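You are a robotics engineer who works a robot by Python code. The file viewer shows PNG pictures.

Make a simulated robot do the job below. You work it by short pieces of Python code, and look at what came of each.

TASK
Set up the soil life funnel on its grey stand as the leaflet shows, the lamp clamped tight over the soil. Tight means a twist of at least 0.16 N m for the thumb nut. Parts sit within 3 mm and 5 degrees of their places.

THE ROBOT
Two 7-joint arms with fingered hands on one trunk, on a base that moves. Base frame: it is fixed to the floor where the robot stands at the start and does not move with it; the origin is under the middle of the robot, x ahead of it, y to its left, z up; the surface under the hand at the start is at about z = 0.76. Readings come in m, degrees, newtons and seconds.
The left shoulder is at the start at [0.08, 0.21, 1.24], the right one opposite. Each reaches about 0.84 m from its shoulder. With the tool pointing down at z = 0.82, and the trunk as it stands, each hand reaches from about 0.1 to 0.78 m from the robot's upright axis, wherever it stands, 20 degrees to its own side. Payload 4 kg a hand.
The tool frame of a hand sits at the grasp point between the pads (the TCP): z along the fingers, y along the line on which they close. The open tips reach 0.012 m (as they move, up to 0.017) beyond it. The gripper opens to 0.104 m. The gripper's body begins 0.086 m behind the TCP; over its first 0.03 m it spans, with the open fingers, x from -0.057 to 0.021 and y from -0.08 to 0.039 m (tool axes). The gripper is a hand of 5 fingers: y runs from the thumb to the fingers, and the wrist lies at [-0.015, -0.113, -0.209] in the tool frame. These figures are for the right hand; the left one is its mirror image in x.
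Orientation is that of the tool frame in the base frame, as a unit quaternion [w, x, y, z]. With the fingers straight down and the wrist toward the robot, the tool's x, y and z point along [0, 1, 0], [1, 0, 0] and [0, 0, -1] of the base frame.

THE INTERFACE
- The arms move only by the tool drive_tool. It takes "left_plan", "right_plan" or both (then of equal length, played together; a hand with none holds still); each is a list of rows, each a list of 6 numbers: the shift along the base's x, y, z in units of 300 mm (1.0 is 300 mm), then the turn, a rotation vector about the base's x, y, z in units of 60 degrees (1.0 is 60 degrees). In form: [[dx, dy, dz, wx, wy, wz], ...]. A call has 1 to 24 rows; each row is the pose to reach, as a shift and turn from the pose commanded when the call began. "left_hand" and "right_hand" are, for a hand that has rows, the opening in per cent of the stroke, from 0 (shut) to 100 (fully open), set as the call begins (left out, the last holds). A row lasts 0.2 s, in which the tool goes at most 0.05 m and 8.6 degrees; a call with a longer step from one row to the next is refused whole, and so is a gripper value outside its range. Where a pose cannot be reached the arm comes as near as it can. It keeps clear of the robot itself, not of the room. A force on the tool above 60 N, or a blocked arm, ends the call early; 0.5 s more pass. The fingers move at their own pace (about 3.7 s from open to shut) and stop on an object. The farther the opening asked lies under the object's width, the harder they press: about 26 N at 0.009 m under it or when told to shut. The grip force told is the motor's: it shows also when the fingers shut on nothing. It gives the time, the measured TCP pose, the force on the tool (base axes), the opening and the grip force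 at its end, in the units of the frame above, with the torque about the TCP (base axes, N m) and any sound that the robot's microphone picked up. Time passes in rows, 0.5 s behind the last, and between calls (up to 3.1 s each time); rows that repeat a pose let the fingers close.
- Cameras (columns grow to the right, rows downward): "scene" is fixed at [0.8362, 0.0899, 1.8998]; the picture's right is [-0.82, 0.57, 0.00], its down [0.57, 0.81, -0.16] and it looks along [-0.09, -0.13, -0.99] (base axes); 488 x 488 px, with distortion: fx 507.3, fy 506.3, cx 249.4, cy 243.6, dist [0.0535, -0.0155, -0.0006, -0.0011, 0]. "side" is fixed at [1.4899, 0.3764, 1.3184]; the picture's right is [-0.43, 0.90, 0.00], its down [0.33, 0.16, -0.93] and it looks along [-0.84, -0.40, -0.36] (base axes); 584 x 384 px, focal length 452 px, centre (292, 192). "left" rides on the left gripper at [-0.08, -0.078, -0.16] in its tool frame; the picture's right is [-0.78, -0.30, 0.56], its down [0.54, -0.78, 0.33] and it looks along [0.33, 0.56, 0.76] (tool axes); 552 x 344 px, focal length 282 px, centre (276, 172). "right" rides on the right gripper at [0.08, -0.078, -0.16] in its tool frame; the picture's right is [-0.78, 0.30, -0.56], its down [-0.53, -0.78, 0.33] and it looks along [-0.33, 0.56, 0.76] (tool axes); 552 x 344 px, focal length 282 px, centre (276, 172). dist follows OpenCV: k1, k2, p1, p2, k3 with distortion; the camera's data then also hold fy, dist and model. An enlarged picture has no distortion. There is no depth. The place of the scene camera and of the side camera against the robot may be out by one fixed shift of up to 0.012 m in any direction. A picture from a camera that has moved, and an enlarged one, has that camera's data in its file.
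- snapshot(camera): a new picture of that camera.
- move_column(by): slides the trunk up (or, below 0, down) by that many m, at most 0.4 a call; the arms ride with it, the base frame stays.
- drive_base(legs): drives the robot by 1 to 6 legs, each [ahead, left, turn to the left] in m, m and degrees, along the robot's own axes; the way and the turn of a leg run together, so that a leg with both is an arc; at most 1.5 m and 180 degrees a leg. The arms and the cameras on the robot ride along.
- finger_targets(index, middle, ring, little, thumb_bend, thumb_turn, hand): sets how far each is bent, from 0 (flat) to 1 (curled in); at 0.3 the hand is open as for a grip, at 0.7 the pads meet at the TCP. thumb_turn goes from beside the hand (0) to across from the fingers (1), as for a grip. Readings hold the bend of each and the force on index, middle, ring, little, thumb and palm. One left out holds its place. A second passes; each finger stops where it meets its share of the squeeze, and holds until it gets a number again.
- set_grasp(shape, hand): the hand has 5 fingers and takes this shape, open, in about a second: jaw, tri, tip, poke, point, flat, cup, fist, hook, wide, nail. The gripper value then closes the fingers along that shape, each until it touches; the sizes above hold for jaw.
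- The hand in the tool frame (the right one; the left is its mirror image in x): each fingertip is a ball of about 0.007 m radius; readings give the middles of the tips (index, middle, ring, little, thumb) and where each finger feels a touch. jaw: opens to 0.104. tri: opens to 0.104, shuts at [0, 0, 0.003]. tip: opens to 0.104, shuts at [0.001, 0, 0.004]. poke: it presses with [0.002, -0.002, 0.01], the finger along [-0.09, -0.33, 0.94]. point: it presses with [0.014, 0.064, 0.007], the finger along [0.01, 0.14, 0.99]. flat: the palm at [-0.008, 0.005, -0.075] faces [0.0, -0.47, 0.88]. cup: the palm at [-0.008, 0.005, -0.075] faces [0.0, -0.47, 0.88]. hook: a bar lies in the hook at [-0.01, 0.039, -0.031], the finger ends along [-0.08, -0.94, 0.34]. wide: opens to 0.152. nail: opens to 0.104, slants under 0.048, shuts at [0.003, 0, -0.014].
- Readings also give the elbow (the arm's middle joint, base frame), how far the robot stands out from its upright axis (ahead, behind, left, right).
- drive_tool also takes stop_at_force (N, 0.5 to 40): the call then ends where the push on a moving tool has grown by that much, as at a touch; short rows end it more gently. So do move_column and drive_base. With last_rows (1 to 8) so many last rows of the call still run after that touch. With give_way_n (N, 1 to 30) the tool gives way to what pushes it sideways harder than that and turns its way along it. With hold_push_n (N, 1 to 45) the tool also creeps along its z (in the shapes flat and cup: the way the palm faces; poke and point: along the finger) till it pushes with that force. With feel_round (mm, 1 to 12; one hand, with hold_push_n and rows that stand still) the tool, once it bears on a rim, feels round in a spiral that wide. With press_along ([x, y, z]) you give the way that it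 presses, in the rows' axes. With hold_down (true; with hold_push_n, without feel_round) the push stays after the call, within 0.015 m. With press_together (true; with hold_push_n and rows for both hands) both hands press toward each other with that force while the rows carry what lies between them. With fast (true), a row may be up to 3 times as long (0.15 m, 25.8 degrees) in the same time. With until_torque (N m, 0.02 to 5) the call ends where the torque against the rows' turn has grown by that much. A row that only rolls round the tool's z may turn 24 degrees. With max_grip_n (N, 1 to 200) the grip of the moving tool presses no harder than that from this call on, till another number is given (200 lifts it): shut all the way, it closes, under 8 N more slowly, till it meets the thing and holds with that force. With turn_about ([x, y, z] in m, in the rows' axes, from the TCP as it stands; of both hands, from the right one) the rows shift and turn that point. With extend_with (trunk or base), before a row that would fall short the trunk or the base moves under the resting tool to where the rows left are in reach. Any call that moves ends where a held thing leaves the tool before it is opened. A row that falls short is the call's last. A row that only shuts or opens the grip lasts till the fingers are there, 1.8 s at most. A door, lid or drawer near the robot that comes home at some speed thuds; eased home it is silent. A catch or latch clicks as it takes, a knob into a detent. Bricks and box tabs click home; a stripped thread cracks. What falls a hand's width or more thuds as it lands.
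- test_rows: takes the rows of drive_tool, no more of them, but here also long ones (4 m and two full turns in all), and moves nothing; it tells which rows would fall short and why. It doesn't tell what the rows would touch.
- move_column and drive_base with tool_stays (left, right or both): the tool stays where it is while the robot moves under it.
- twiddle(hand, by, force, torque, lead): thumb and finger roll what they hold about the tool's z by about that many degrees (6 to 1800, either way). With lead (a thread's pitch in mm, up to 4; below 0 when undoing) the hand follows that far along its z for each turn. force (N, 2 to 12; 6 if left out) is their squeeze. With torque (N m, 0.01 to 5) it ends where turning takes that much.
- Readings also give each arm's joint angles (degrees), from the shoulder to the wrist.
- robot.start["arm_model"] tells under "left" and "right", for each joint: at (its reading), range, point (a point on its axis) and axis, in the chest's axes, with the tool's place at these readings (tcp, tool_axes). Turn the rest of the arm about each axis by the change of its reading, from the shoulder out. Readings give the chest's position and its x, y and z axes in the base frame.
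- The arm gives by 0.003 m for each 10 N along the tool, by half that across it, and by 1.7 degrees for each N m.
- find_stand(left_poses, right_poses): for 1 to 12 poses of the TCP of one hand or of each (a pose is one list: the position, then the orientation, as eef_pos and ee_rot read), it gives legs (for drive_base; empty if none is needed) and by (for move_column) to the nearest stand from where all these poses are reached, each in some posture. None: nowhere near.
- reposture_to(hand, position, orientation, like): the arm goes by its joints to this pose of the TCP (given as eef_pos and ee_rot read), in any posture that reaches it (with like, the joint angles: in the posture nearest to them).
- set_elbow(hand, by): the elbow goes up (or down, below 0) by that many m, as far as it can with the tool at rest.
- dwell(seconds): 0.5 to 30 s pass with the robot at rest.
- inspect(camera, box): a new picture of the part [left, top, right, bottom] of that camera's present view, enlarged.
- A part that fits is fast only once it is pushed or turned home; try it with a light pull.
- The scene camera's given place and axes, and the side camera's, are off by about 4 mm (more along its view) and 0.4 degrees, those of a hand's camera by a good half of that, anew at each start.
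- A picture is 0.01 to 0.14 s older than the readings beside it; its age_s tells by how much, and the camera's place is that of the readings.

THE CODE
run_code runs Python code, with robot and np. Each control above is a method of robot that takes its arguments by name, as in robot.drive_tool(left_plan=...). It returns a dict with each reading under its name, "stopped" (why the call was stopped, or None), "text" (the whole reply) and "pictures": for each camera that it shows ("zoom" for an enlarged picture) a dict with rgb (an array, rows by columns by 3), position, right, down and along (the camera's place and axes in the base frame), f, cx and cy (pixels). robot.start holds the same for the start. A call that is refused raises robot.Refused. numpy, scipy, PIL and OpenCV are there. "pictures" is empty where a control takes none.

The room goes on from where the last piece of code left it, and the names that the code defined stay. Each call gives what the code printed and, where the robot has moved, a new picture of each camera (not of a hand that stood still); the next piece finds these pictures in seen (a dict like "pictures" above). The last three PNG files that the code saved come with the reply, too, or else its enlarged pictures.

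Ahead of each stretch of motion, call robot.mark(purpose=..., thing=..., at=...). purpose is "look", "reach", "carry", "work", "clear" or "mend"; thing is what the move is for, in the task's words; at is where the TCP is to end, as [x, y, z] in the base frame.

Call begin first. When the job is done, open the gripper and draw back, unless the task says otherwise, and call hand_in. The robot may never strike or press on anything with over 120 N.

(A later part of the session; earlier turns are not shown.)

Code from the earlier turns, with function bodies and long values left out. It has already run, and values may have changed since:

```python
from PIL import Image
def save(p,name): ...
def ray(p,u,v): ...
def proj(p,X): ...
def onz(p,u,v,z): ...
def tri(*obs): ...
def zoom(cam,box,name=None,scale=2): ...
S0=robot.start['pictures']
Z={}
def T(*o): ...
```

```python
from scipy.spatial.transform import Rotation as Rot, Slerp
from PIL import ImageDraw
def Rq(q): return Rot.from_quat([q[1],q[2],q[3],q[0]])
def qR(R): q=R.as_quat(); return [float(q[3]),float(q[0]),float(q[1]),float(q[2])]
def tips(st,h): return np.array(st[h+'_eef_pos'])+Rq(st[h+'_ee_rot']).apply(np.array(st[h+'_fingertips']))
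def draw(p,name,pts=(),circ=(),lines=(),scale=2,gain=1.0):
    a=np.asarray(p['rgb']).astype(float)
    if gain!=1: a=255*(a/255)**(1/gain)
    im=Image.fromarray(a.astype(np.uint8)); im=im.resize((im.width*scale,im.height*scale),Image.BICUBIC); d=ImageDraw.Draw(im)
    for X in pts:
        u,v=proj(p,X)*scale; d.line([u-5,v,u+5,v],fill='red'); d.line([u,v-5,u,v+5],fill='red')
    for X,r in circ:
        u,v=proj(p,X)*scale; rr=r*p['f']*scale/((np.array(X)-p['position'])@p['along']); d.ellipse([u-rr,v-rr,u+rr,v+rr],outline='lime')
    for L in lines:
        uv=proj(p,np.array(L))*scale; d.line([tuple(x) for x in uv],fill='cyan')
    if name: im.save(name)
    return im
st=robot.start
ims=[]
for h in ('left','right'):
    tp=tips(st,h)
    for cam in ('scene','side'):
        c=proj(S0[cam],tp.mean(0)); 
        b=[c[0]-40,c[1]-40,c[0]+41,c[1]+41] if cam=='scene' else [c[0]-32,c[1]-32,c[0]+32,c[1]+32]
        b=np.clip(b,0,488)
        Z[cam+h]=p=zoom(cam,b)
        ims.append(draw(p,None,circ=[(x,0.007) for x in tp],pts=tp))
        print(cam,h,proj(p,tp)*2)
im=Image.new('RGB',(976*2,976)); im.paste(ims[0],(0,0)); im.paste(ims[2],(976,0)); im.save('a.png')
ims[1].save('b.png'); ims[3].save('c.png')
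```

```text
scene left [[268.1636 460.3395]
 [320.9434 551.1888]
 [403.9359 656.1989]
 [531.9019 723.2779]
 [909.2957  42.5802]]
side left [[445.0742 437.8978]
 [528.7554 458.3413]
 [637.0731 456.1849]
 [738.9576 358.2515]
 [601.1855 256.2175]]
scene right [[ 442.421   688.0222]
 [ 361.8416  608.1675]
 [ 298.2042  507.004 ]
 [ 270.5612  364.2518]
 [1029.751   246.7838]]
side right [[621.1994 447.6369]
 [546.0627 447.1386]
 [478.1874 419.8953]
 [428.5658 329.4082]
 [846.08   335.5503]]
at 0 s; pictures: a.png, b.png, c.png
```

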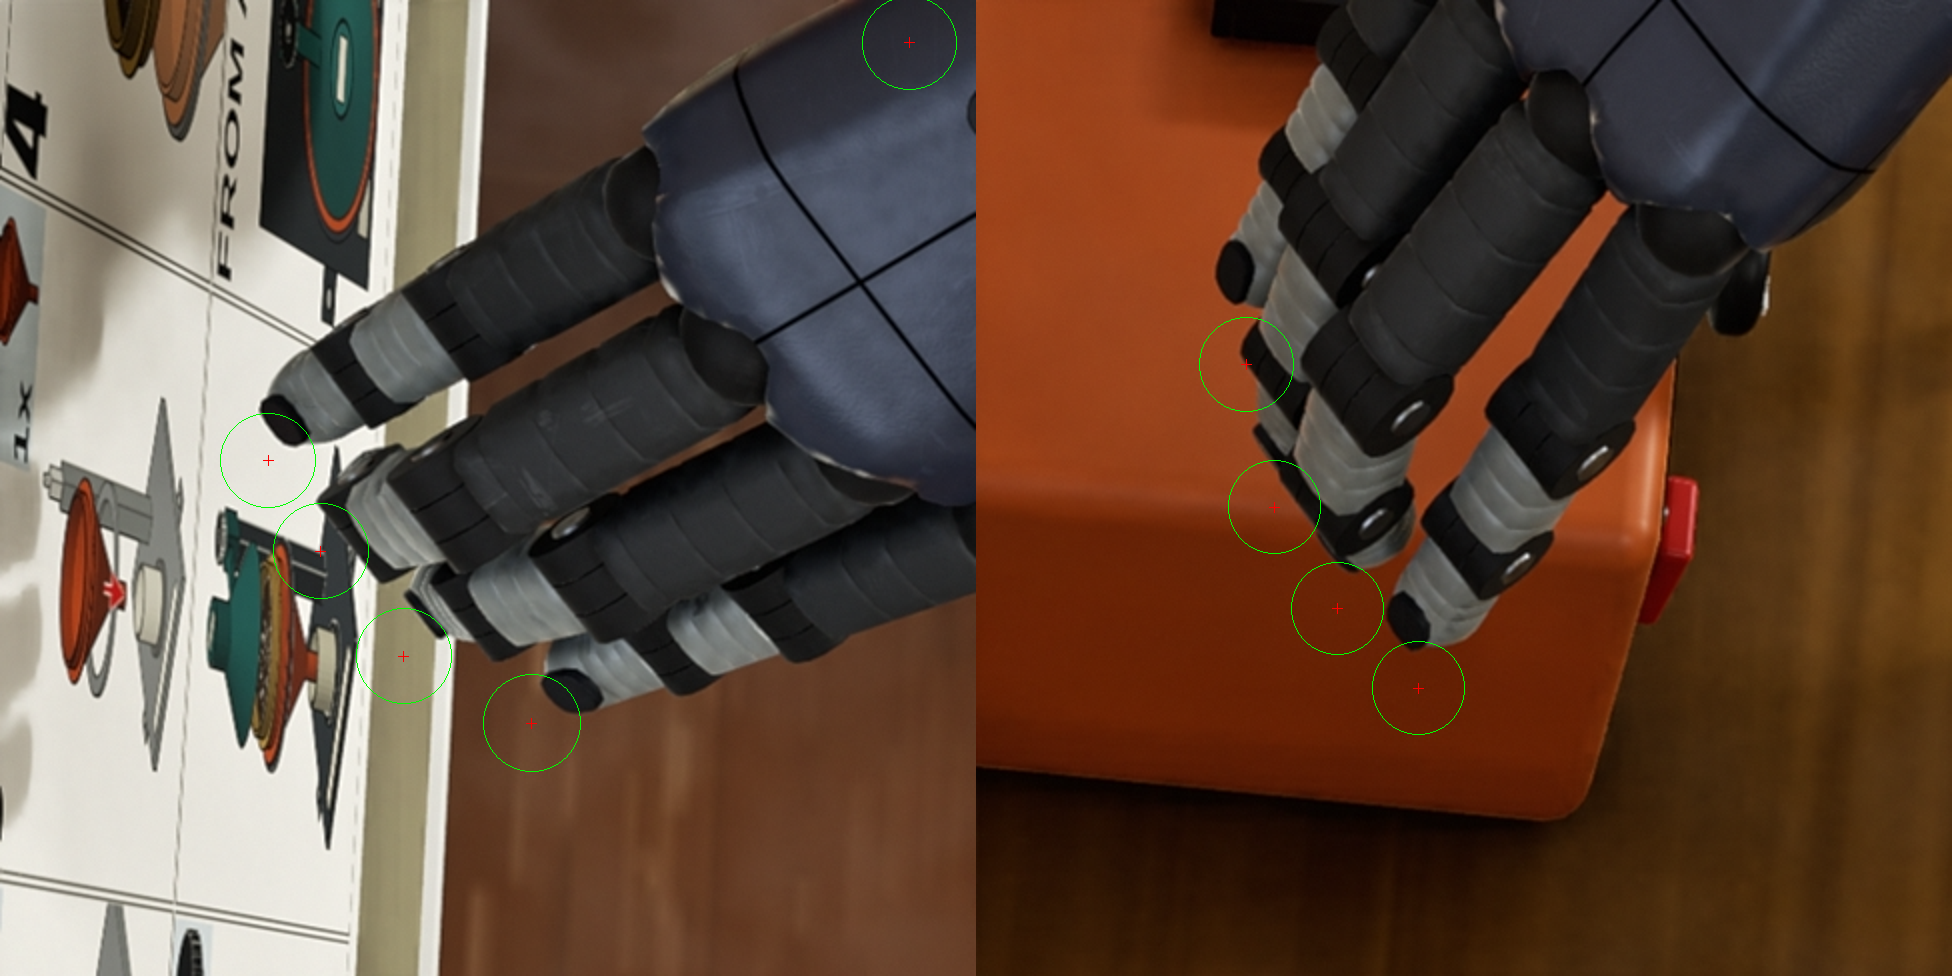

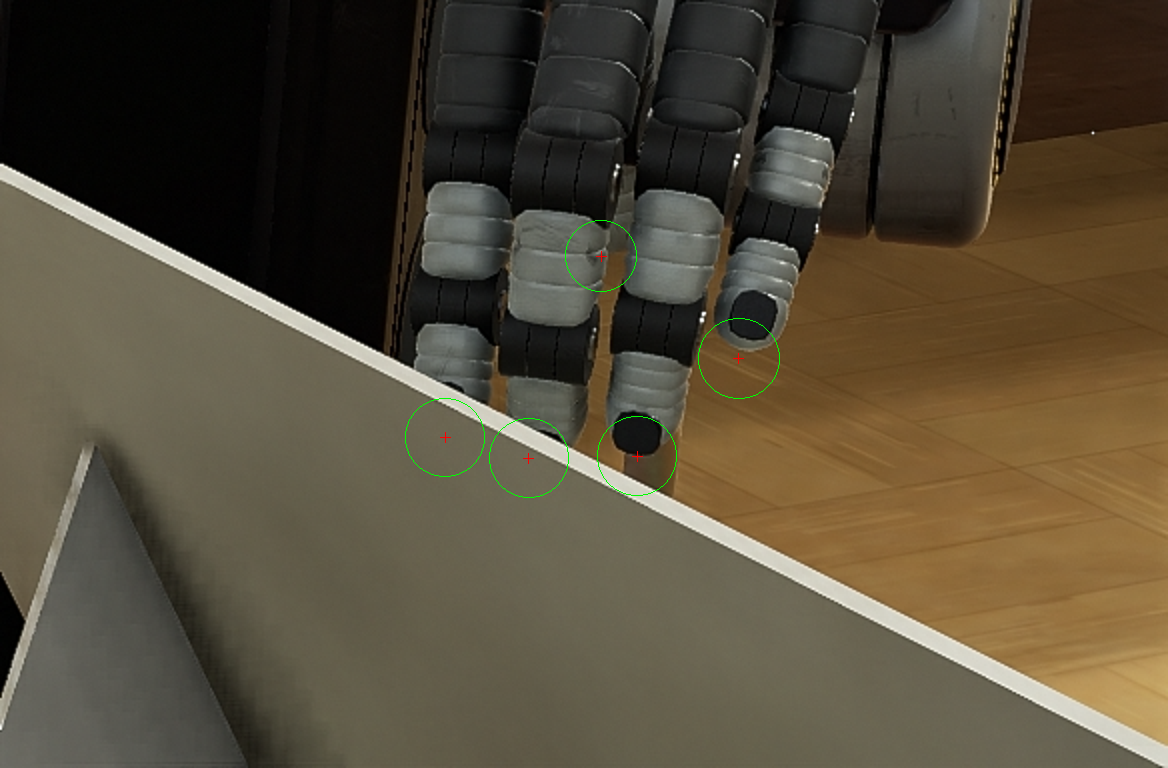

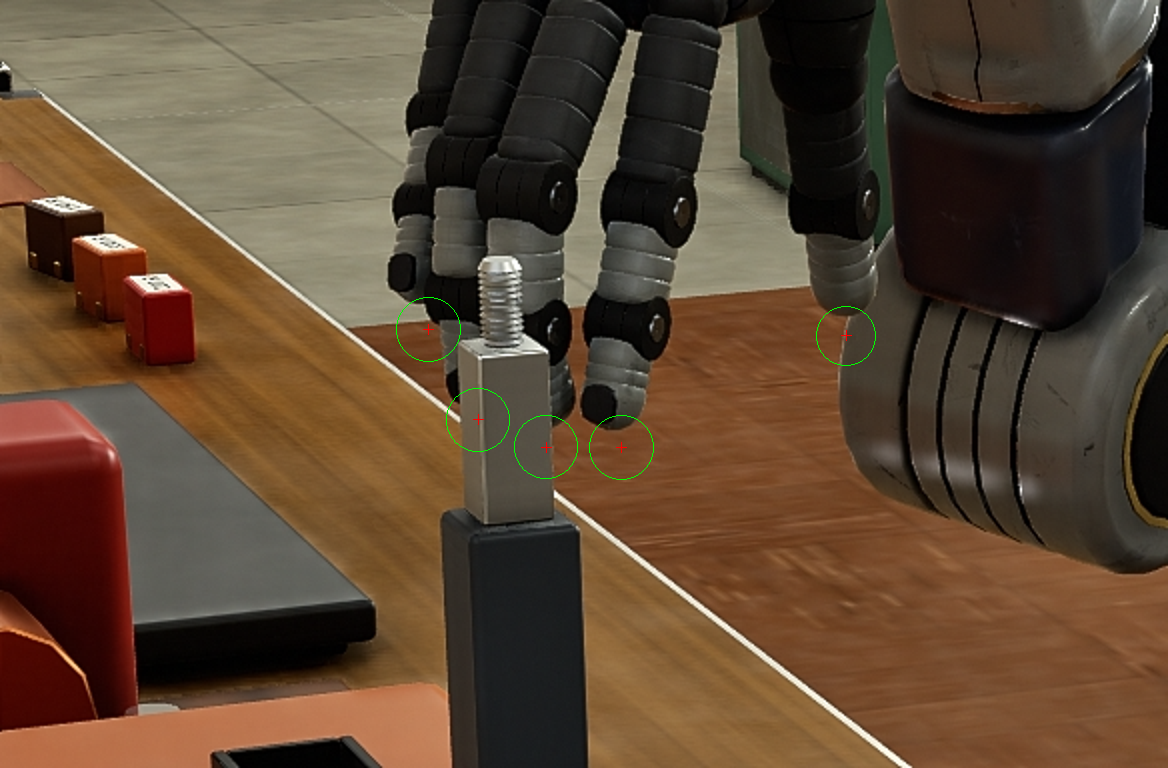

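```python
Z['r_label']=p=zoom('right',[50,80,190,210]); draw(p,'a.png',gain=1.5)
Z['si_base']=p=zoom('side',[222,212,322,276]); draw(p,'b.png',gain=1.5)
Z['r_tips']=p=zoom('right',[180,130,380,344]); tp=tips(st,'right'); draw(p,'c.png',circ=[(x,0.007) for x in tp],pts=tp,gain=1.5)
print(robot.start['arm_model'])
```

```text
{'left': {'at': [6.22, 27.0, -2.26, 111.16, 3.45, -101.06, -2.09], 'range': [[-107.0, 107.0], [-66.0, 124.0], [-147.0, 147.0], [2.0, 147.0], [-164.0, 164.0], [-115.0, 115.0], [-172.0, 172.0]], 'point': [[0.077, 0.2101, 0.0703], [0.0772, 0.2101, 0.0003], [0.118, 0.2145, -0.0798], [0.1954, 0.2237, -0.2759], [0.2444, 0.2258, -0.1909], [0.38, 0.2331, -0.0387], [0.4223, 0.2331, -0.0944]], 'axis': [[-0.0023, 0.0001, 1.0], [0.1084, -0.9941, 0.0003], [-0.4533, -0.0491, 0.89], [0.0735, -0.9971, -0.0176], [-0.6648, -0.0358, -0.7462], [0.0285, -0.9993, 0.0225], [-0.6051, 0.0007, 0.7961]], 'slides': [False, False, False, False, False, False, False], 'tcp': [0.4943, 0.218, -0.2474], 'tool_axes': [[0.0005, 1.0, -0.0004], [1.0, -0.0005, 0.0041], [0.0041, -0.0004, -1.0]]}, 'right': {'at': [21.2, 28.34, -14.72, 125.59, 11.58, -115.34, 2.67], 'range': [[-107.0, 107.0], [-66.0, 124.0], [-147.0, 147.0], [2.0, 147.0], [-164.0, 164.0], [-115.0, 115.0], [-172.0, 172.0]], 'point': [[0.077, -0.2099, 0.0703], [0.0772, -0.2099, 0.0003], [0.1172, -0.2253, -0.0788], [0.1929, -0.26, -0.2727], [0.2196, -0.2523, -0.1786], [0.3135, -0.2437, 0.0023], [0.3558, -0.2437, -0.0535]], 'axis': [[0.0023, -0.0001, -1.0], [-0.3616, -0.9323, -0.0007], [0.4446, -0.1718, -0.8791], [-0.1416, -0.9826, 0.1204], [0.4604, 0.0423, 0.8867], [0.0372, -0.9989, 0.0283], [0.6045, -0.0001, -0.7966]], 'slides': [False, False, False, False, False, False, False], 'tcp': [0.4277, -0.2287, -0.2066], 'tool_axes':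 [[-0.0001, 1.0, -0.0001], [1.0, 0.0001, 0.0034], [0.0034, -0.0001, -1.0]]}}
at 0 s; pictures: a.png, b.png, c.png
```

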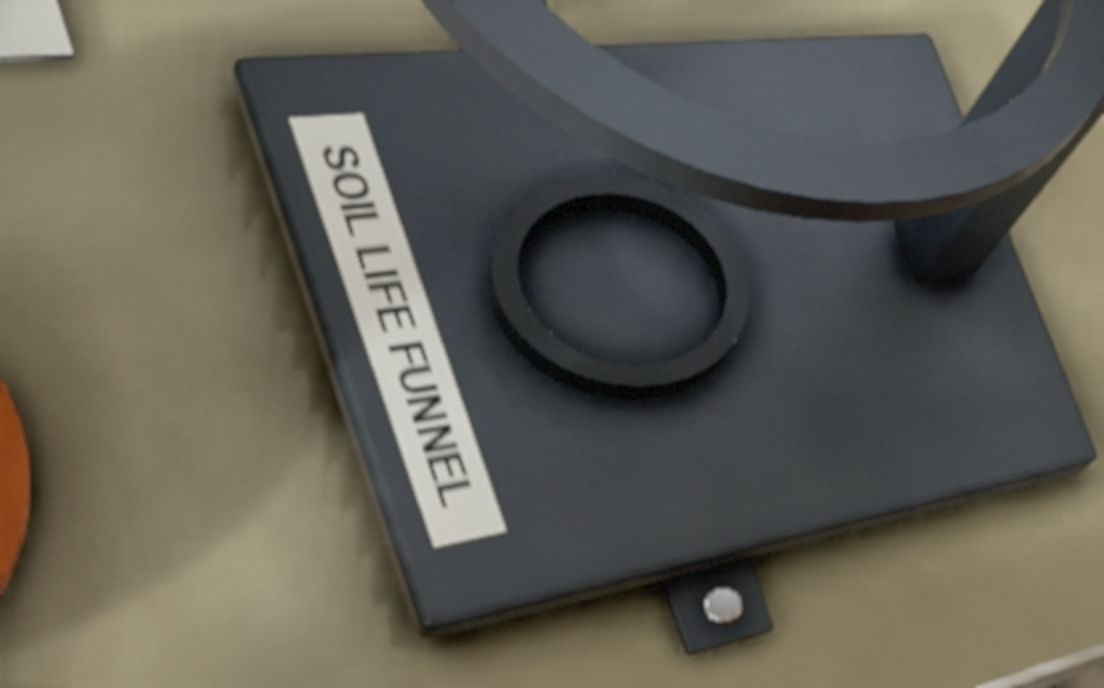

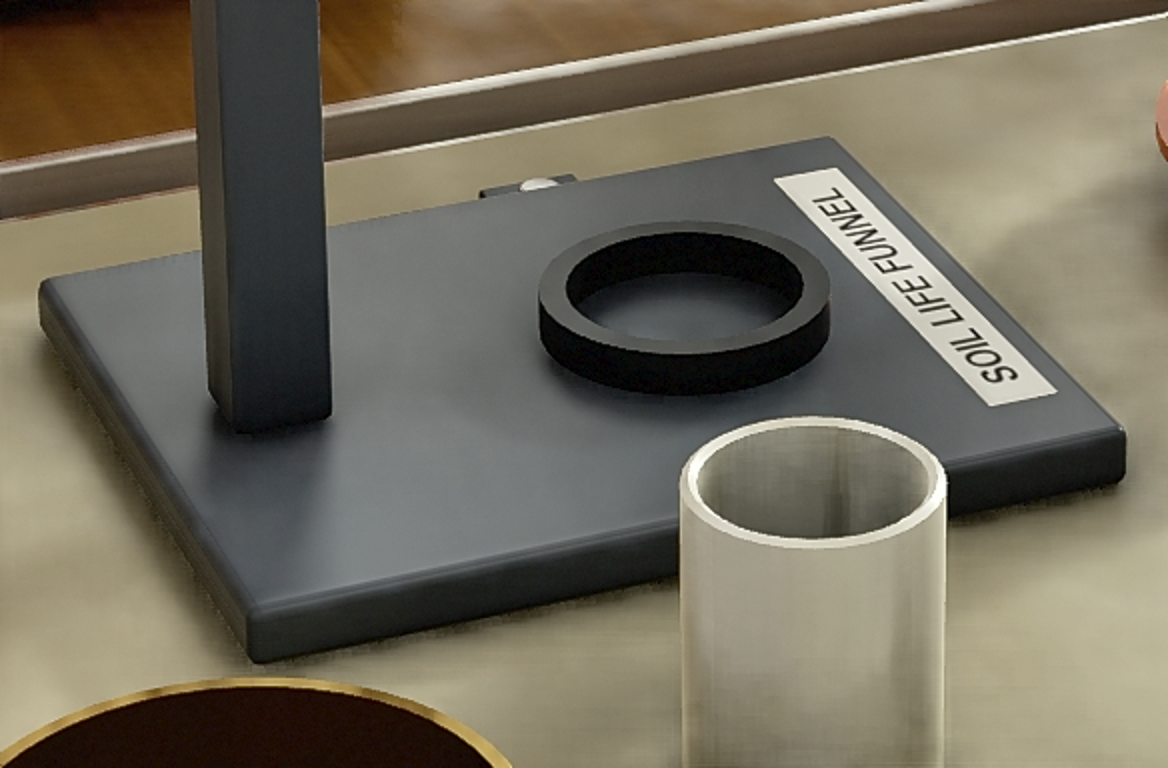

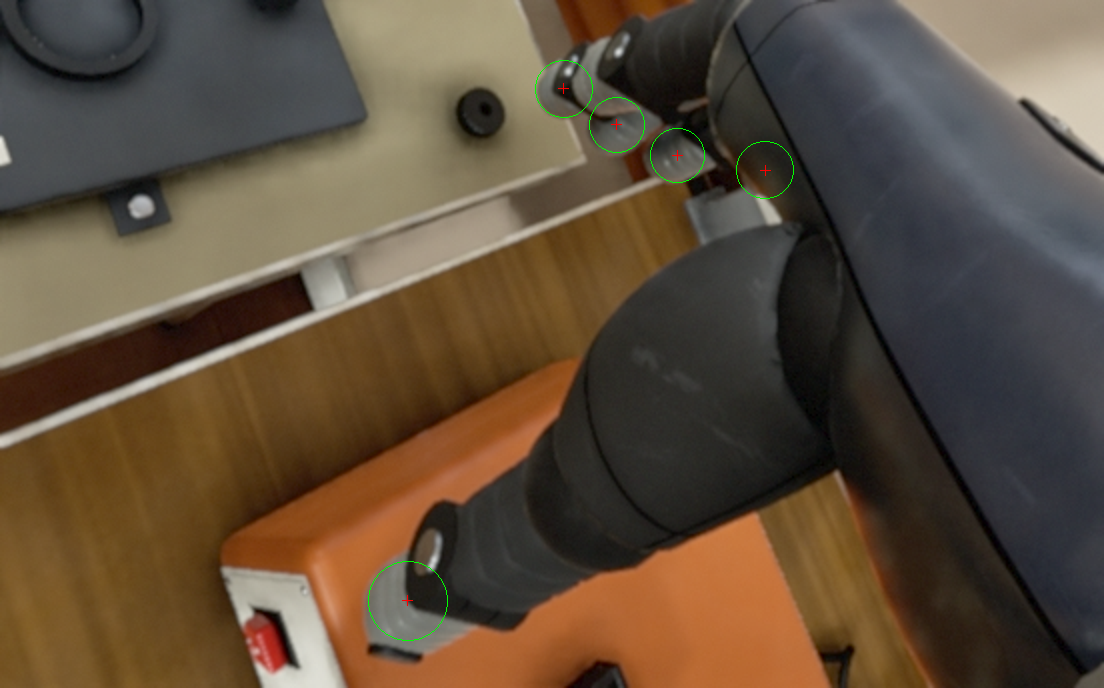

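```python
from scipy.optimize import least_squares
for k in Z:
    Z[k]['cam']='scene' if k.startswith('sc') else 'side' if k.startswith('si') else 'right'
for c in S0: Z['0'+c]=dict(S0[c],cam=c)
tl_,tr_=tips(st,'left'),tips(st,'right')
KN=[('sceneleft',303,402,tl_[0],.001),('sceneleft',586,670,tl_[3],.001),('sceneright',458,602,tr_[0],.001),('sceneright',282,265,tr_[3],.0015),
('sideleft',751,313,tl_[3],.001),('sideleft',645,416,tl_[2],.001),('sideright',613,397,tr_[0],.001),('sideright',418,270,tr_[3],.0015),('sideright',843,284,tr_[4],.001),
('r_tips',563,88,tr_[0],.001),('r_tips',405,603,tr_[4],.001)]
OB={'lab1':[('sc_stand',733,397),('si_base',774,179),('r_label',507,531)],
'lab2':[('sc_stand',791,403),('si_base',836,168),('r_label',433,548)],
'lab3':[('sc_stand',755,821),('si_base',1057,392),('r_label',288,117)],
'lab4':[('sc_stand',696,815),('si_base',991,406),('r_label',363,112)],
'scr1':[('sc_stand',577,282),('r_label',723,604)],
'nut':[('sc_nut',257,439),('si_nut',582,341),('r_tips',485,109)],
'stud':[('sc_nut',768,322),('si_post',560,163)],
'spout':[('sc_fun',706,276),('si_fun',604,70)],
'cup':[('sc_sv',804,387),('si_sv',881,115),('r_stand',400,70)],
'lampl1':[('sc_lamp',367,509),('si_lamp',545,63)],
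'lampl2':[('sc_lamp',431,643),('si_lamp',657,106)],
'lampl3':[('sc_lamp',370,674),('si_lamp',627,136)],
'lampl4':[('sc_lamp',306,538),('si_lamp',514,91)],
'leafb':[('sc_stand',877,941),('si_stand',853,597),('r_label',73,54)],
'leafTR':[('sc_fun',519,696),('si_stand',941,143),('0left',988,10)],
'leafTL':[('0scene',755,910),('0side',980,434),('0left',208,164)],
'scr2':[('sc_stand',518,915),('0left',999,151)],
}
CAMS=['scene','side','left','right']
CAL={c:np.zeros(6) for c in CAMS}
def cor(p,cal=None):
    c=(cal or CAL)[p['cam']]
    M=np.stack([p['right'],p['down'],p['along']],1).astype(float)
    U,_,Vt=np.linalg.svd(M); M=U@Vt
    M2=M@Rot.from_rotvec(c[3:]).as_matrix()
    q=dict(p); q['position']=np.array(p['position'])+M@c[:3]; q['right'],q['down'],q['along']=M2.T
    return q
def BA(verbose=True):
    global CAL,PT
    names=list(OB)
    x0=np.concatenate([np.zeros(27)]+[tri(*[(Z[k],u/2,v/2) for k,u,v in OB[n]])[0] for n in names])
    def res(x):
        cal={c:x[6*i:6*i+6] for i,c in enumerate(CAMS)}; sh=x[24:27]; r=[sh/0.007]
        for c in CAMS:
            if c in('scene','side'):
                M=np.stack([S0[c]['right'],S0[c]['down'],S0[c]['along']],1)
                r+= [(cal[c][:3]-M.T@sh)/np.array([.003,.003,.006]),cal[c][3:]/np.radians(.3)]
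            else: r+=[cal[c][:3]/np.array([.0015,.0015,.003]),cal[c][3:]/np.radians(.2)]
        C={}
        def g(k):
            if k not in C: C[k]=cor(Z[k],cal)
            return C[k]
        for k,u,v,X,s in KN:
            p=g(k); d=(X-p['position'])@p['along']; r.append((proj(p,X)-np.array([u,v])/2)*d/p['f']/s)
        for i,n in enumerate(names):
            X=x[27+3*i:30+3*i]
            for k,u,v in OB[n]:
                p=g(k); d=(X-p['position'])@p['along']; s=np.hypot(0.8*d/p['f'],.0002 if n[:4]!='leaf' else .002)
                r.append((proj(p,X)-np.array([u,v])/2)*d/p['f']/s)
        # level things
        P_={n:x[27+3*i:30+3*i] for i,n in enumerate(names)}
        r.append(np.array([P_['lab1'][2]-P_['lab4'][2],P_['lab2'][2]-P_['lab3'][2]])/.0003)
        return np.concatenate(r)
    s=least_squares(res,x0,x_scale=0.001)
    CAL={c:s.x[6*i:6*i+6] for i,c in enumerate(CAMS)}
    PT={n:s.x[27+3*i:30+3*i] for i,n in enumerate(names)}
    if verbose:
        print('cost',s.cost,len(s.fun),'max',np.abs(s.fun).max(),'shift',s.x[24:27])
        for c in CAMS: print(c,CAL[c][:3]*1000,np.degrees(CAL[c][3:]))
        for n in names: print(n,PT[n])
BA()
def T(*o): return tri(*[(cor(Z[k]),u/2,v/2) for k,u,v in o])
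def OZ(k,u,v,z): return onz(cor(Z[k]),u/2,v/2,z)
def circ(k,uvs,z):
    P=np.array([OZ(k,u,v,z)[:2] for u,v in uvs]); A=np.c_[2*P,np.ones(len(P))]; s=np.linalg.lstsq(A,(P**2).sum(1),rcond=None)[0]
    return s[:2],np.sqrt(s[2]+s[:2]@s[:2])
print('ring c',T(('sc_stand',626,380),('si_stand',628,247)))
print('seat c',T(('sc_stand',557,578),('si_base',685,286)))
print('sieve',T(('sc_sv',264,516),('si_sv',416,398)))
print('sock',T(('sc_lamp',813,340),('si_lamp',787,163)))
```

```text
cost 13.092046086643798 137 max 1.587612155391811 shift [-0.0025  0.0015 -0.0078]
scene [ 2.2223  2.1524 10.9049] [-0.4115 -0.2842  0.1408]
side [ 2.9757  6.5749 10.3355] [-0.1279 -0.066  -0.2783]
left [0.9507 0.5436 0.5848] [-0.0432  0.1332  0.0155]
right [ 0.2975 -0.3042 -0.364 ] [-0.0985 -0.0572  0.0318]
lab1 [ 0.49   -0.1089  0.7747]
lab2 [ 0.4777 -0.0983  0.7745]
lab3 [ 0.5572 -0.0082  0.7746]
lab4 [ 0.5694 -0.0187  0.7748]
scr1 [ 0.5033 -0.1629  0.7667]
nut [ 0.6495 -0.2923  0.7763]
stud [ 0.6359 -0.1567  1.0929]
spout [0.4088 0.0232 0.9174]
cup [0.6963 0.0009 0.8248]
lampl1 [0.8699 0.1518 0.8652]
lampl2 [0.8741 0.1773 0.8653]
lampl3 [0.886  0.1754 0.8652]
lampl4 [0.8817 0.1497 0.8652]
leafb [0.547  0.0377 0.7631]
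leafTR [0.5175 0.0654 1.0252]
leafTL [0.7926 0.378  1.027 ]
scr2 [ 0.6248 -0.0248  0.7702]
ring c (array([ 0.5644, -0.0941,  0.957 ]), [0.0003133357994276869, 0.00031333579942766153])
seat c (array([ 0.5631, -0.094 ,  0.7835]), [0.00037826743535890534, 0.0003782674353587899])
sieve (array([ 0.8194, -0.051 ,  0.8046]), [0.00028732091448879576, 0.0002873209144887341])
sock (array([0.7846, 0.1793, 0.7943]), [0.00010495489982940394, 0.00010495489982943863])
at 0 s; pictures: none, as the robot has not moved
```

```python
def prof(k,u,v,c):
    # silhouette point -> (r,z) nearest to the vertical axis at c
    o,d=ray(cor(Z[k]),u/2,v/2); t=((np.array(c[:2])-o[:2])@d[:2])/(d[:2]@d[:2]); X=o+t*d
    return np.round([np.linalg.norm(X[:2]-c[:2]),X[2]],4)
def front(k,u,v,c,r):
    o,d=ray(cor(Z[k]),u/2,v/2); e=o[:2]-c[:2]; a=d[:2]@d[:2]; b=e@d[:2]; t=(-b-np.sqrt(b*b-a*(e@e-r*r)))/a
    return round((o+t*d)[2],4)
print('ring out',circ('sc_stand',[(331,380),(920,385),(628,98),(628,666)],.957),'in',circ('sc_stand',[(382,380),(871,385),(625,145),(625,615)],.957))
RC=np.array([0.5642,-0.094])
print('ring bottom',front('si_stand',630,302,RC,.069))
print('seat out',circ('si_base',[(538,292),(831,283),(685,221),(685,354)],.7835),'in',circ('si_base',[(566,290),(804,283),(685,232),(685,340)],.7835))
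print('seat r_label',circ('r_label',[(519,268),(726,292),(610,194),(635,365)],.7835))
F=PT['spout']
print('spout',circ('sc_fun',[(651,276),(761,276),(706,223),(706,330)],F[2]))
for uv in [(568,72),(641,72),(562,216),(633,218),(372,495),(372,540),(337,545),(339,562),(369,615),(794,515)]: print(uv,prof('si_fun',*uv,F))
print('flange',circ('sc_fun',[(135,495),(837,500),(480,156),(470,836)],.782))
print('front funnel', front('si_fun',590,717,F,.055),front('si_fun',590,670,F,.063),front('si_fun',590,657,F,.063),front('si_fun',590,639,F,.055))
C=PT['cup']; print('cup',circ('sc_sv',[(699,387),(909,387),(804,283),(804,491)],C[2]),circ('sc_sv',[(713,387),(895,387),(804,297),(804,477)],C[2]),front('si_sv',880,410,C,.0225))
S=np.array([0.8194,-0.051,0.8046]);print('sieve',circ('sc_sv',[(52,516),(476,516),(264,306),(264,727)],S[2]),circ('sc_sv',[(36,527),(504,527),(270,294),(270,760)],.779))
print(front('si_sv',420,714,S,.047),front('si_sv',420,657,S,.053),front('si_sv',420,645,S,.053),front('si_sv',420,625,S,.047),front('si_sv',420,534,S,.047))
for uv in [(190,595),(658,570),(183,500),(657,480)]: print(uv,prof('si_sv',*uv,S))
L=np.mean([PT['lampl%d'%i] for i in (1,2,3,4)],0);print('lamp',L,circ('sc_lamp',[(258,592),(480,592),(368,705)],L[2]),circ('sc_lamp',[(62,545),(671,548),(366,236),(366,860)],.763))
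for uv in [(485,105),(684,110),(480,285),(676,290),(284,520),(855,545)]: print(uv,prof('si_lamp',*uv,L))
print(front('si_lamp',578,348,L,.019),front('si_lamp',578,731,L,.057))
sk=[T(('sc_lamp',844,251),('si_lamp',765,118)),T(('sc_lamp',902,372),('si_lamp',863,158)),T(('sc_lamp',785,430),('si_lamp',811,211)),T(('sc_lamp',726,309),('si_lamp',711,172))]
for s in sk: print(s)
sk=np.array([s[0] for s in sk]); print(sk.mean(0),np.linalg.norm(sk-np.roll(sk,1,0),axis=1))
hole=np.array([OZ('sc_lamp',u,v,sk[:,2].mean()) for u,v in[(832,286),(866,360),(796,394),(761,321)]]);print(hole.mean(0),np.linalg.norm(hole-np.roll(hole,1,0),axis=1))
print('sock bottom',prof('si_lamp',805,334,sk[2]))
d=sk.mean(0)-L;print('arm',np.linalg.norm(d[:2]),np.degrees(np.arctan2(d[1],d[0])))
ST=PT['stud'];d=ST[:2]-RC;print('stand',np.linalg.norm(d),np.degrees(np.arctan2(d[1],d[0])))
d=PT['lab4']-PT['lab1']+PT['lab3']-PT['lab2'];print(np.degrees(np.arctan2(d[1],d[0]))-90)
for uv in [(539,180),(583,180),(563,248),(570,422)]: print(uv,prof('si_post',*uv,ST))
sp=np.array([OZ('sc_nut',u,v,1.079) for u,v in[(722,315),(820,324),(812,414),(712,405)]]);print(sp.mean(0),np.linalg.norm(sp-np.roll(sp,1,0),axis=1))
N=PT['nut']; print(circ('sc_nut',[(179,440),(337,440),(257,366)],N[2]))
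for uv in [(511,345),(655,340),(514,388),(657,382)]: print(uv,prof('si_nut',*uv,N))
print('table corners',[OZ('0scene',2*u,2*v,.762) for u,v in [(193,118),(442,141),(426,467),(152,435)]])
print('leaf base',[OZ('0scene',2*u,2*v,.763) for u,v in [(342,228),(328,421)]])
draw(Z['si_nut'],'a.png',gain=2.5)
```

```text
ring out (array([ 0.5642, -0.0942]), np.float64(0.06892220314862474)) in (array([ 0.5639, -0.0942]), np.float64(0.05713077694837423))
ring bottom 0.9505
seat out (array([ 0.5632, -0.0945]), np.float64(0.031932207811682774)) in (array([ 0.5627, -0.0946]), np.float64(0.025950933309210077))
seat r_label (array([ 0.5642, -0.0944]), np.float64(0.025720178364967067))
spout (array([0.4088, 0.0233]), np.float64(0.00906165446721953))
(568, 72) [0.0093 0.9164]
(641, 72) [0.0093 0.9173]
(562, 216) [0.009  0.8768]
(633, 218) [0.0093 0.8772]
(372, 495) [0.0558 0.7955]
(372, 540) [0.0554 0.7823]
(337, 545) [0.0647 0.7807]
(339, 562) [0.064  0.7757]
(369, 615) [0.0555 0.76  ]
(794, 515) [0.0556 0.7968]
flange (array([0.4087, 0.0232]), np.float64(0.06523609025089507))
front funnel 0.7601 0.7776 0.7813 0.7824
cup (array([0.6964, 0.0008]), np.float64(0.025095067194163538)) (array([0.6964, 0.0008]), np.float64(0.021732907958192254)) 0.7592
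sieve (array([ 0.8191, -0.0509]), np.float64(0.05139994452753569)) (array([ 0.819 , -0.0513]), np.float64(0.058123947195165664))
0.7576 0.7762 0.7792 0.7798 0.8021
(190, 595) [0.0509 0.7606]
(658, 570) [0.0511 0.7586]
(183, 500) [0.051 0.785]
(657, 480) [0.0512 0.7819]
lamp [0.8779 0.1635 0.8652] (array([0.8779, 0.1636]), np.float64(0.0196849957734628)) (array([0.8776, 0.1634]), np.float64(0.05949234838744928))
(485, 105) [0.0199 0.8626]
(684, 110) [0.0197 0.8645]
(480, 285) [0.0198 0.8188]
(676, 290) [0.0201 0.8211]
(284, 520) [0.0594 0.7591]
(855, 545) [0.0598 0.7644]
0.8194 0.7577
(array([0.7699, 0.1693, 0.794 ]), [0.00013036963859088853, 0.00013036963859089956])
(array([0.7742, 0.194 , 0.7936]), [8.16769020352252e-05, 8.167690203514445e-05])
(array([0.7989, 0.1897, 0.7941]), [7.39633446873077e-05, 7.396334468736923e-05])
(array([0.7948, 0.165 , 0.794 ]), [2.821733041856866e-05, 2.8217330418471414e-05])
[0.7844 0.1795 0.7939] [0.0253 0.0251 0.025  0.0251]
[0.7845 0.1794 0.7939] [0.0152 0.0152 0.0149 0.0151]
sock bottom [0.0005 0.761 ]
arm 0.09485286195484342 170.32097436600193
stand 0.09525224127924105 -41.140713484776626
-41.41332305499042
(539, 180) [0.0041 1.0898]
(583, 180) [0.004  1.0896]
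(563, 248) [0.0002 1.0769]
(570, 422) [0.0001 1.0436]
[ 0.6362 -0.156   1.079 ] [0.0131 0.0137 0.0131 0.0139]
(array([ 0.6498, -0.2919]), np.float64(0.0150246158259516))
(511, 345) [0.0147 0.7772]
(655, 340) [0.0154 0.775 ]
(514, 388) [0.0149 0.7669]
(657, 382) [0.0152 0.7649]
table corners [array([ 0.6755, -0.3722,  0.762 ]), array([0.2404, 0.0058, 0.762 ]), array([0.7104, 0.5412, 0.762 ]), array([1.1423, 0.1617, 0.762 ])]
leaf base [array([0.5484, 0.037 , 0.763 ]), array([0.8225, 0.3528, 0.763 ])]
at 0 s; pictures: a.png
```

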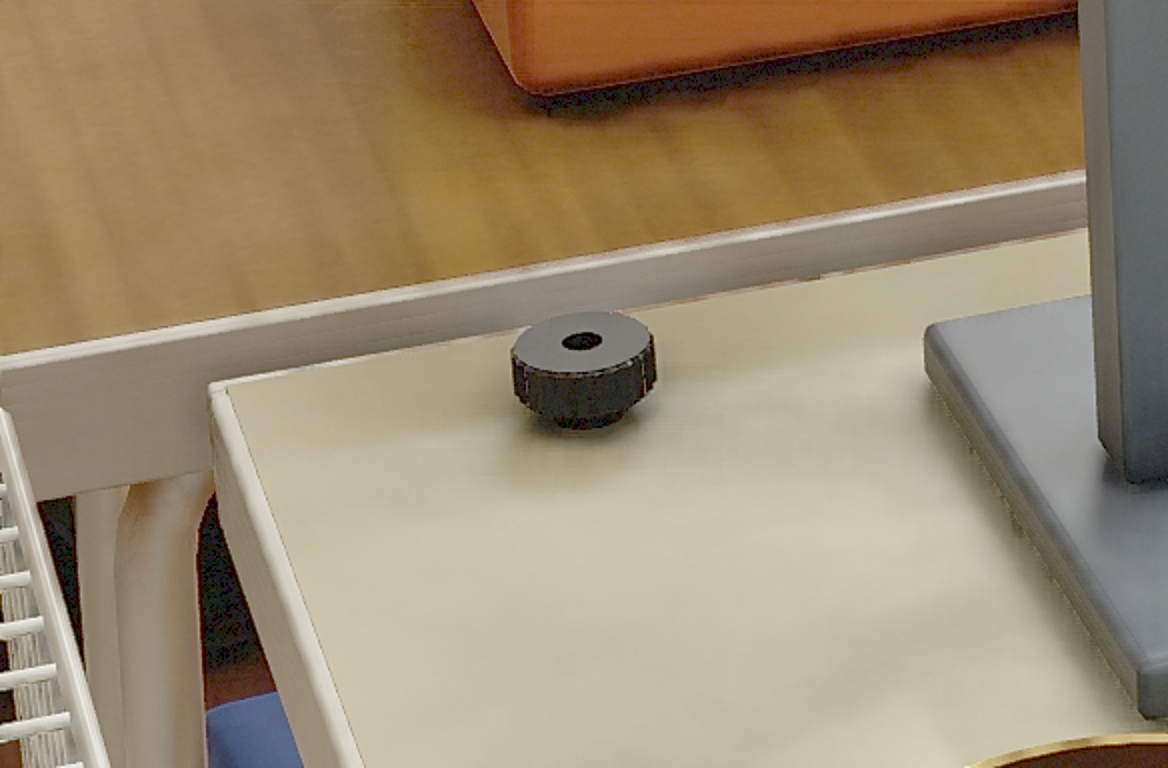

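```python
def ZM(key,cam,box,name=None,**k):
    p=zoom(cam,box); p['cam']=cam; Z[key]=p
    if name: draw(cor(p),name,**k)
    return p
ZM('sc_base','scene',[310,60,488,260],'a.png',gain=1.8)
ZM('si_rob','side',[220,0,520,240],'b.png',gain=1.6)
draw(S0['left'],'c.png',gain=1.8)
print(robot.find_stand(left_poses=[[0.878,0.163,0.85,0,0.707,0.707,0],[0.819,-0.051,0.8,0,0.707,0.707,0]],right_poses=[[0.65,-0.292,0.78,0,0.707,0.707,0]]))
```

```text
{'stopped': None, 'text': 'legs: [[0.45, 0.3, 0.0], [0.0, 0.0, -30.0]]\nby: -0.2', 'legs': [[0.45, 0.3, 0.0], [0.0, 0.0, -30.0]], 'by': -0.2, 'pictures': {}}
at 0 s; pictures: scene, side, a.png, b.png, c.png
```

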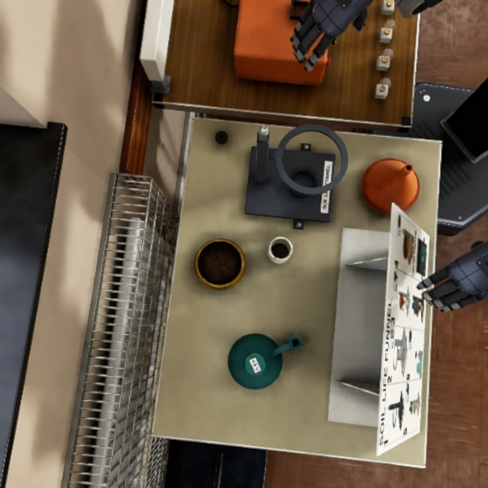

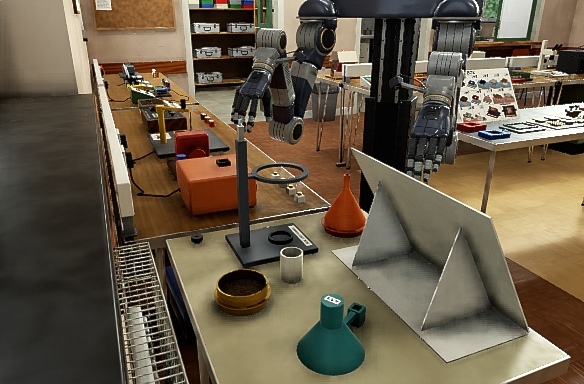

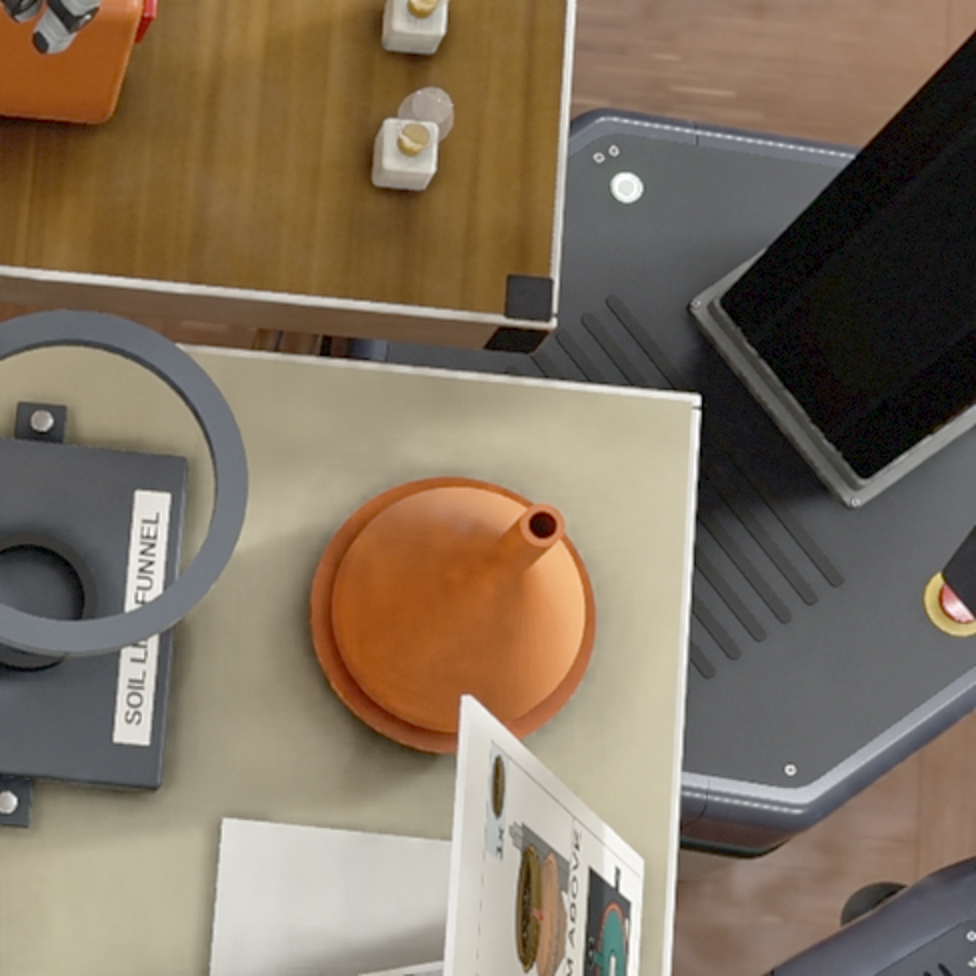

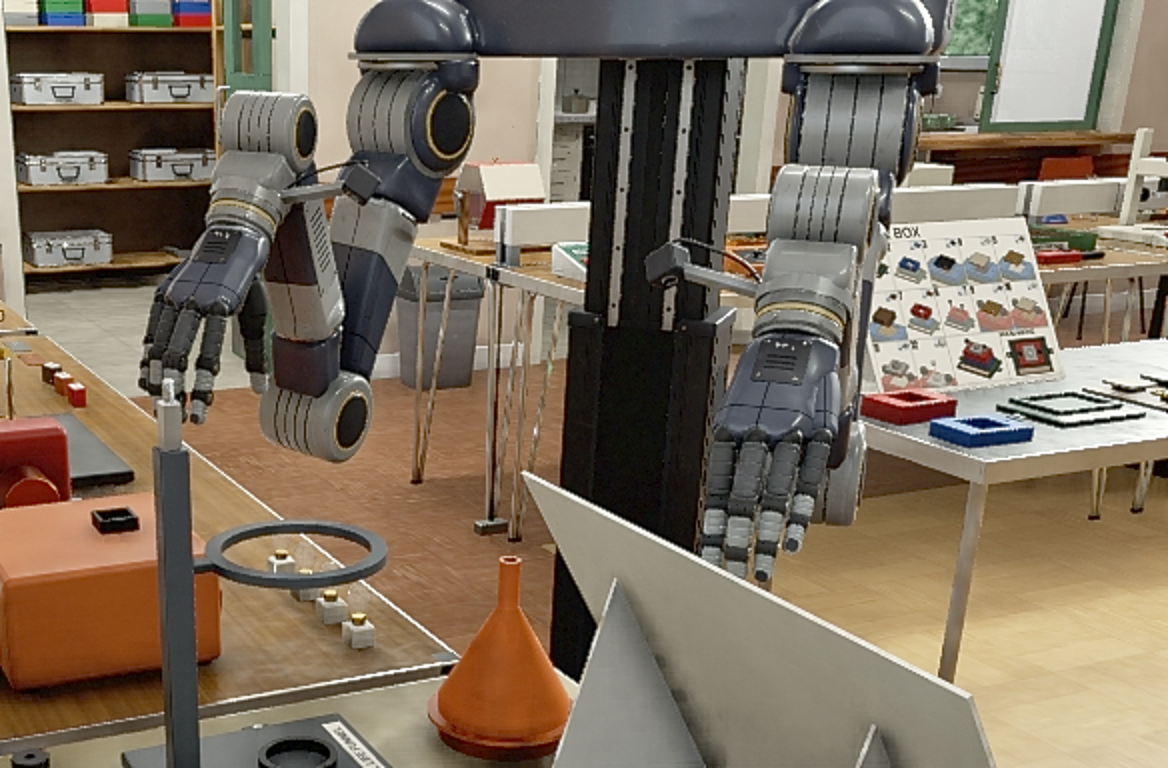

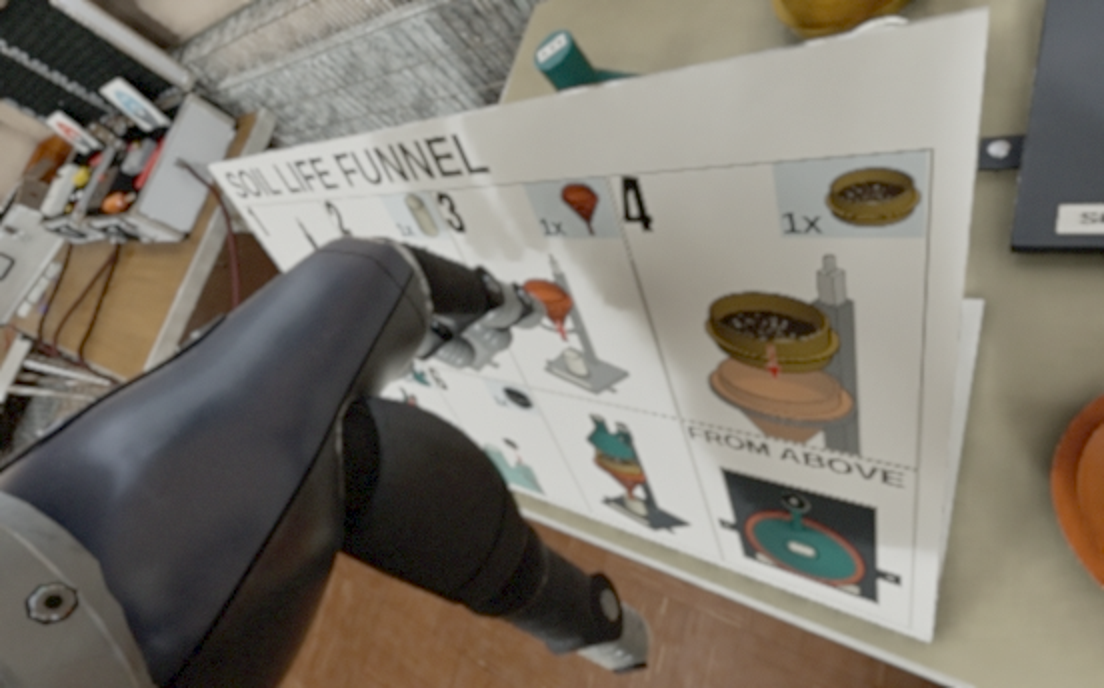

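```python
for z in (0.2,0.25,0.3,0.35):
    print(z,[np.round(OZ('sc_base',u,v,z)[:2],3) for u,v in [(720,305),(862,480),(600,112),(810,815),(330,345),(385,345)]])
print('col top',T(('si_rob',570,315),('sc_base',976,35)))
for x in (-.05,0,.05):
    o,d=ray(cor(Z['si_rob']),570/2,315/2); a=o+d*(x-o[0])/d[0]
    o,d=ray(cor(Z['si_rob']),715/2,323/2); b=o+d*(x-o[0])/d[0]
    print(a,b)
for z in (0,0.3,.7): print('leg',z,OZ('r_tips',325,280,z))
for z in (.74,.76,.8,.85): print('tab2',z,OZ('sc_base',555,325,z),OZ('si_stand',855,395,z))
print('box',T(('0scene',2*236,2*57),('si_stand',228,290)), T(('0scene',2*328,2*63),('r_tips',222,550)))
ZM('si_leg','side',[130,220,300,384],'a.png',gain=1.8)
ZM('si_rh','side',[222,35,322,150],'b.png',gain=1.6)
ZM('r_gap','right',[0,170,290,344],'c.png',gain=2.2)
```

```text
0.2 [array([-0.108, -0.082]), array([-0.109,  0.076]), array([-0.129, -0.247]), array([0.071, 0.242]), array([ 0.136, -0.219]), array([ 0.104, -0.196])]
0.25 [array([-0.08 , -0.077]), array([-0.081,  0.077]), array([-0.1  , -0.237]), array([0.094, 0.238]), array([ 0.157, -0.209]), array([ 0.126, -0.188])]
0.3 [array([-0.052, -0.072]), array([-0.053,  0.077]), array([-0.072, -0.227]), array([0.117, 0.233]), array([ 0.177, -0.2  ]), array([ 0.147, -0.179])]
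0.35 [array([-0.024, -0.067]), array([-0.025,  0.078]), array([-0.043, -0.217]), array([0.139, 0.229]), array([ 0.198, -0.191]), array([ 0.169, -0.171])]
col top (array([ 0.2511, -0.0019,  1.0896]), [0.015306225690304499, 0.01530622569030458])
[-0.05   -0.0745  1.0386] [-0.05    0.081   1.0425]
[ 0.     -0.0598  1.0474] [0.     0.0906 1.0512]
[ 0.05   -0.0451  1.0562] [0.05   0.1003 1.0599]
leg 0 [ 0.8064 -0.4441  0.    ]
leg 0.3 [ 0.6925 -0.3698  0.3   ]
leg 0.7 [ 0.5407 -0.2708  0.7   ]
tab2 0.74 [ 0.2645 -0.0648  0.74  ] [ 0.2227 -0.0839  0.74  ]
tab2 0.76 [ 0.2745 -0.0621  0.76  ] [ 0.267  -0.0677  0.76  ]
tab2 0.8 [ 0.2943 -0.0566  0.8   ] [ 0.3557 -0.0354  0.8   ]
tab2 0.85 [ 0.3191 -0.0498  0.85  ] [0.4664 0.0051 0.85  ]
box (array([ 0.5419, -0.3868,  0.8768]), [0.0029679861865031247, 0.0029679861865031503]) (array([ 0.3837, -0.2517,  0.8641]), [0.01214300057029176, 0.012143000570291709])
at 0 s; pictures: a.png, b.png, c.png
```

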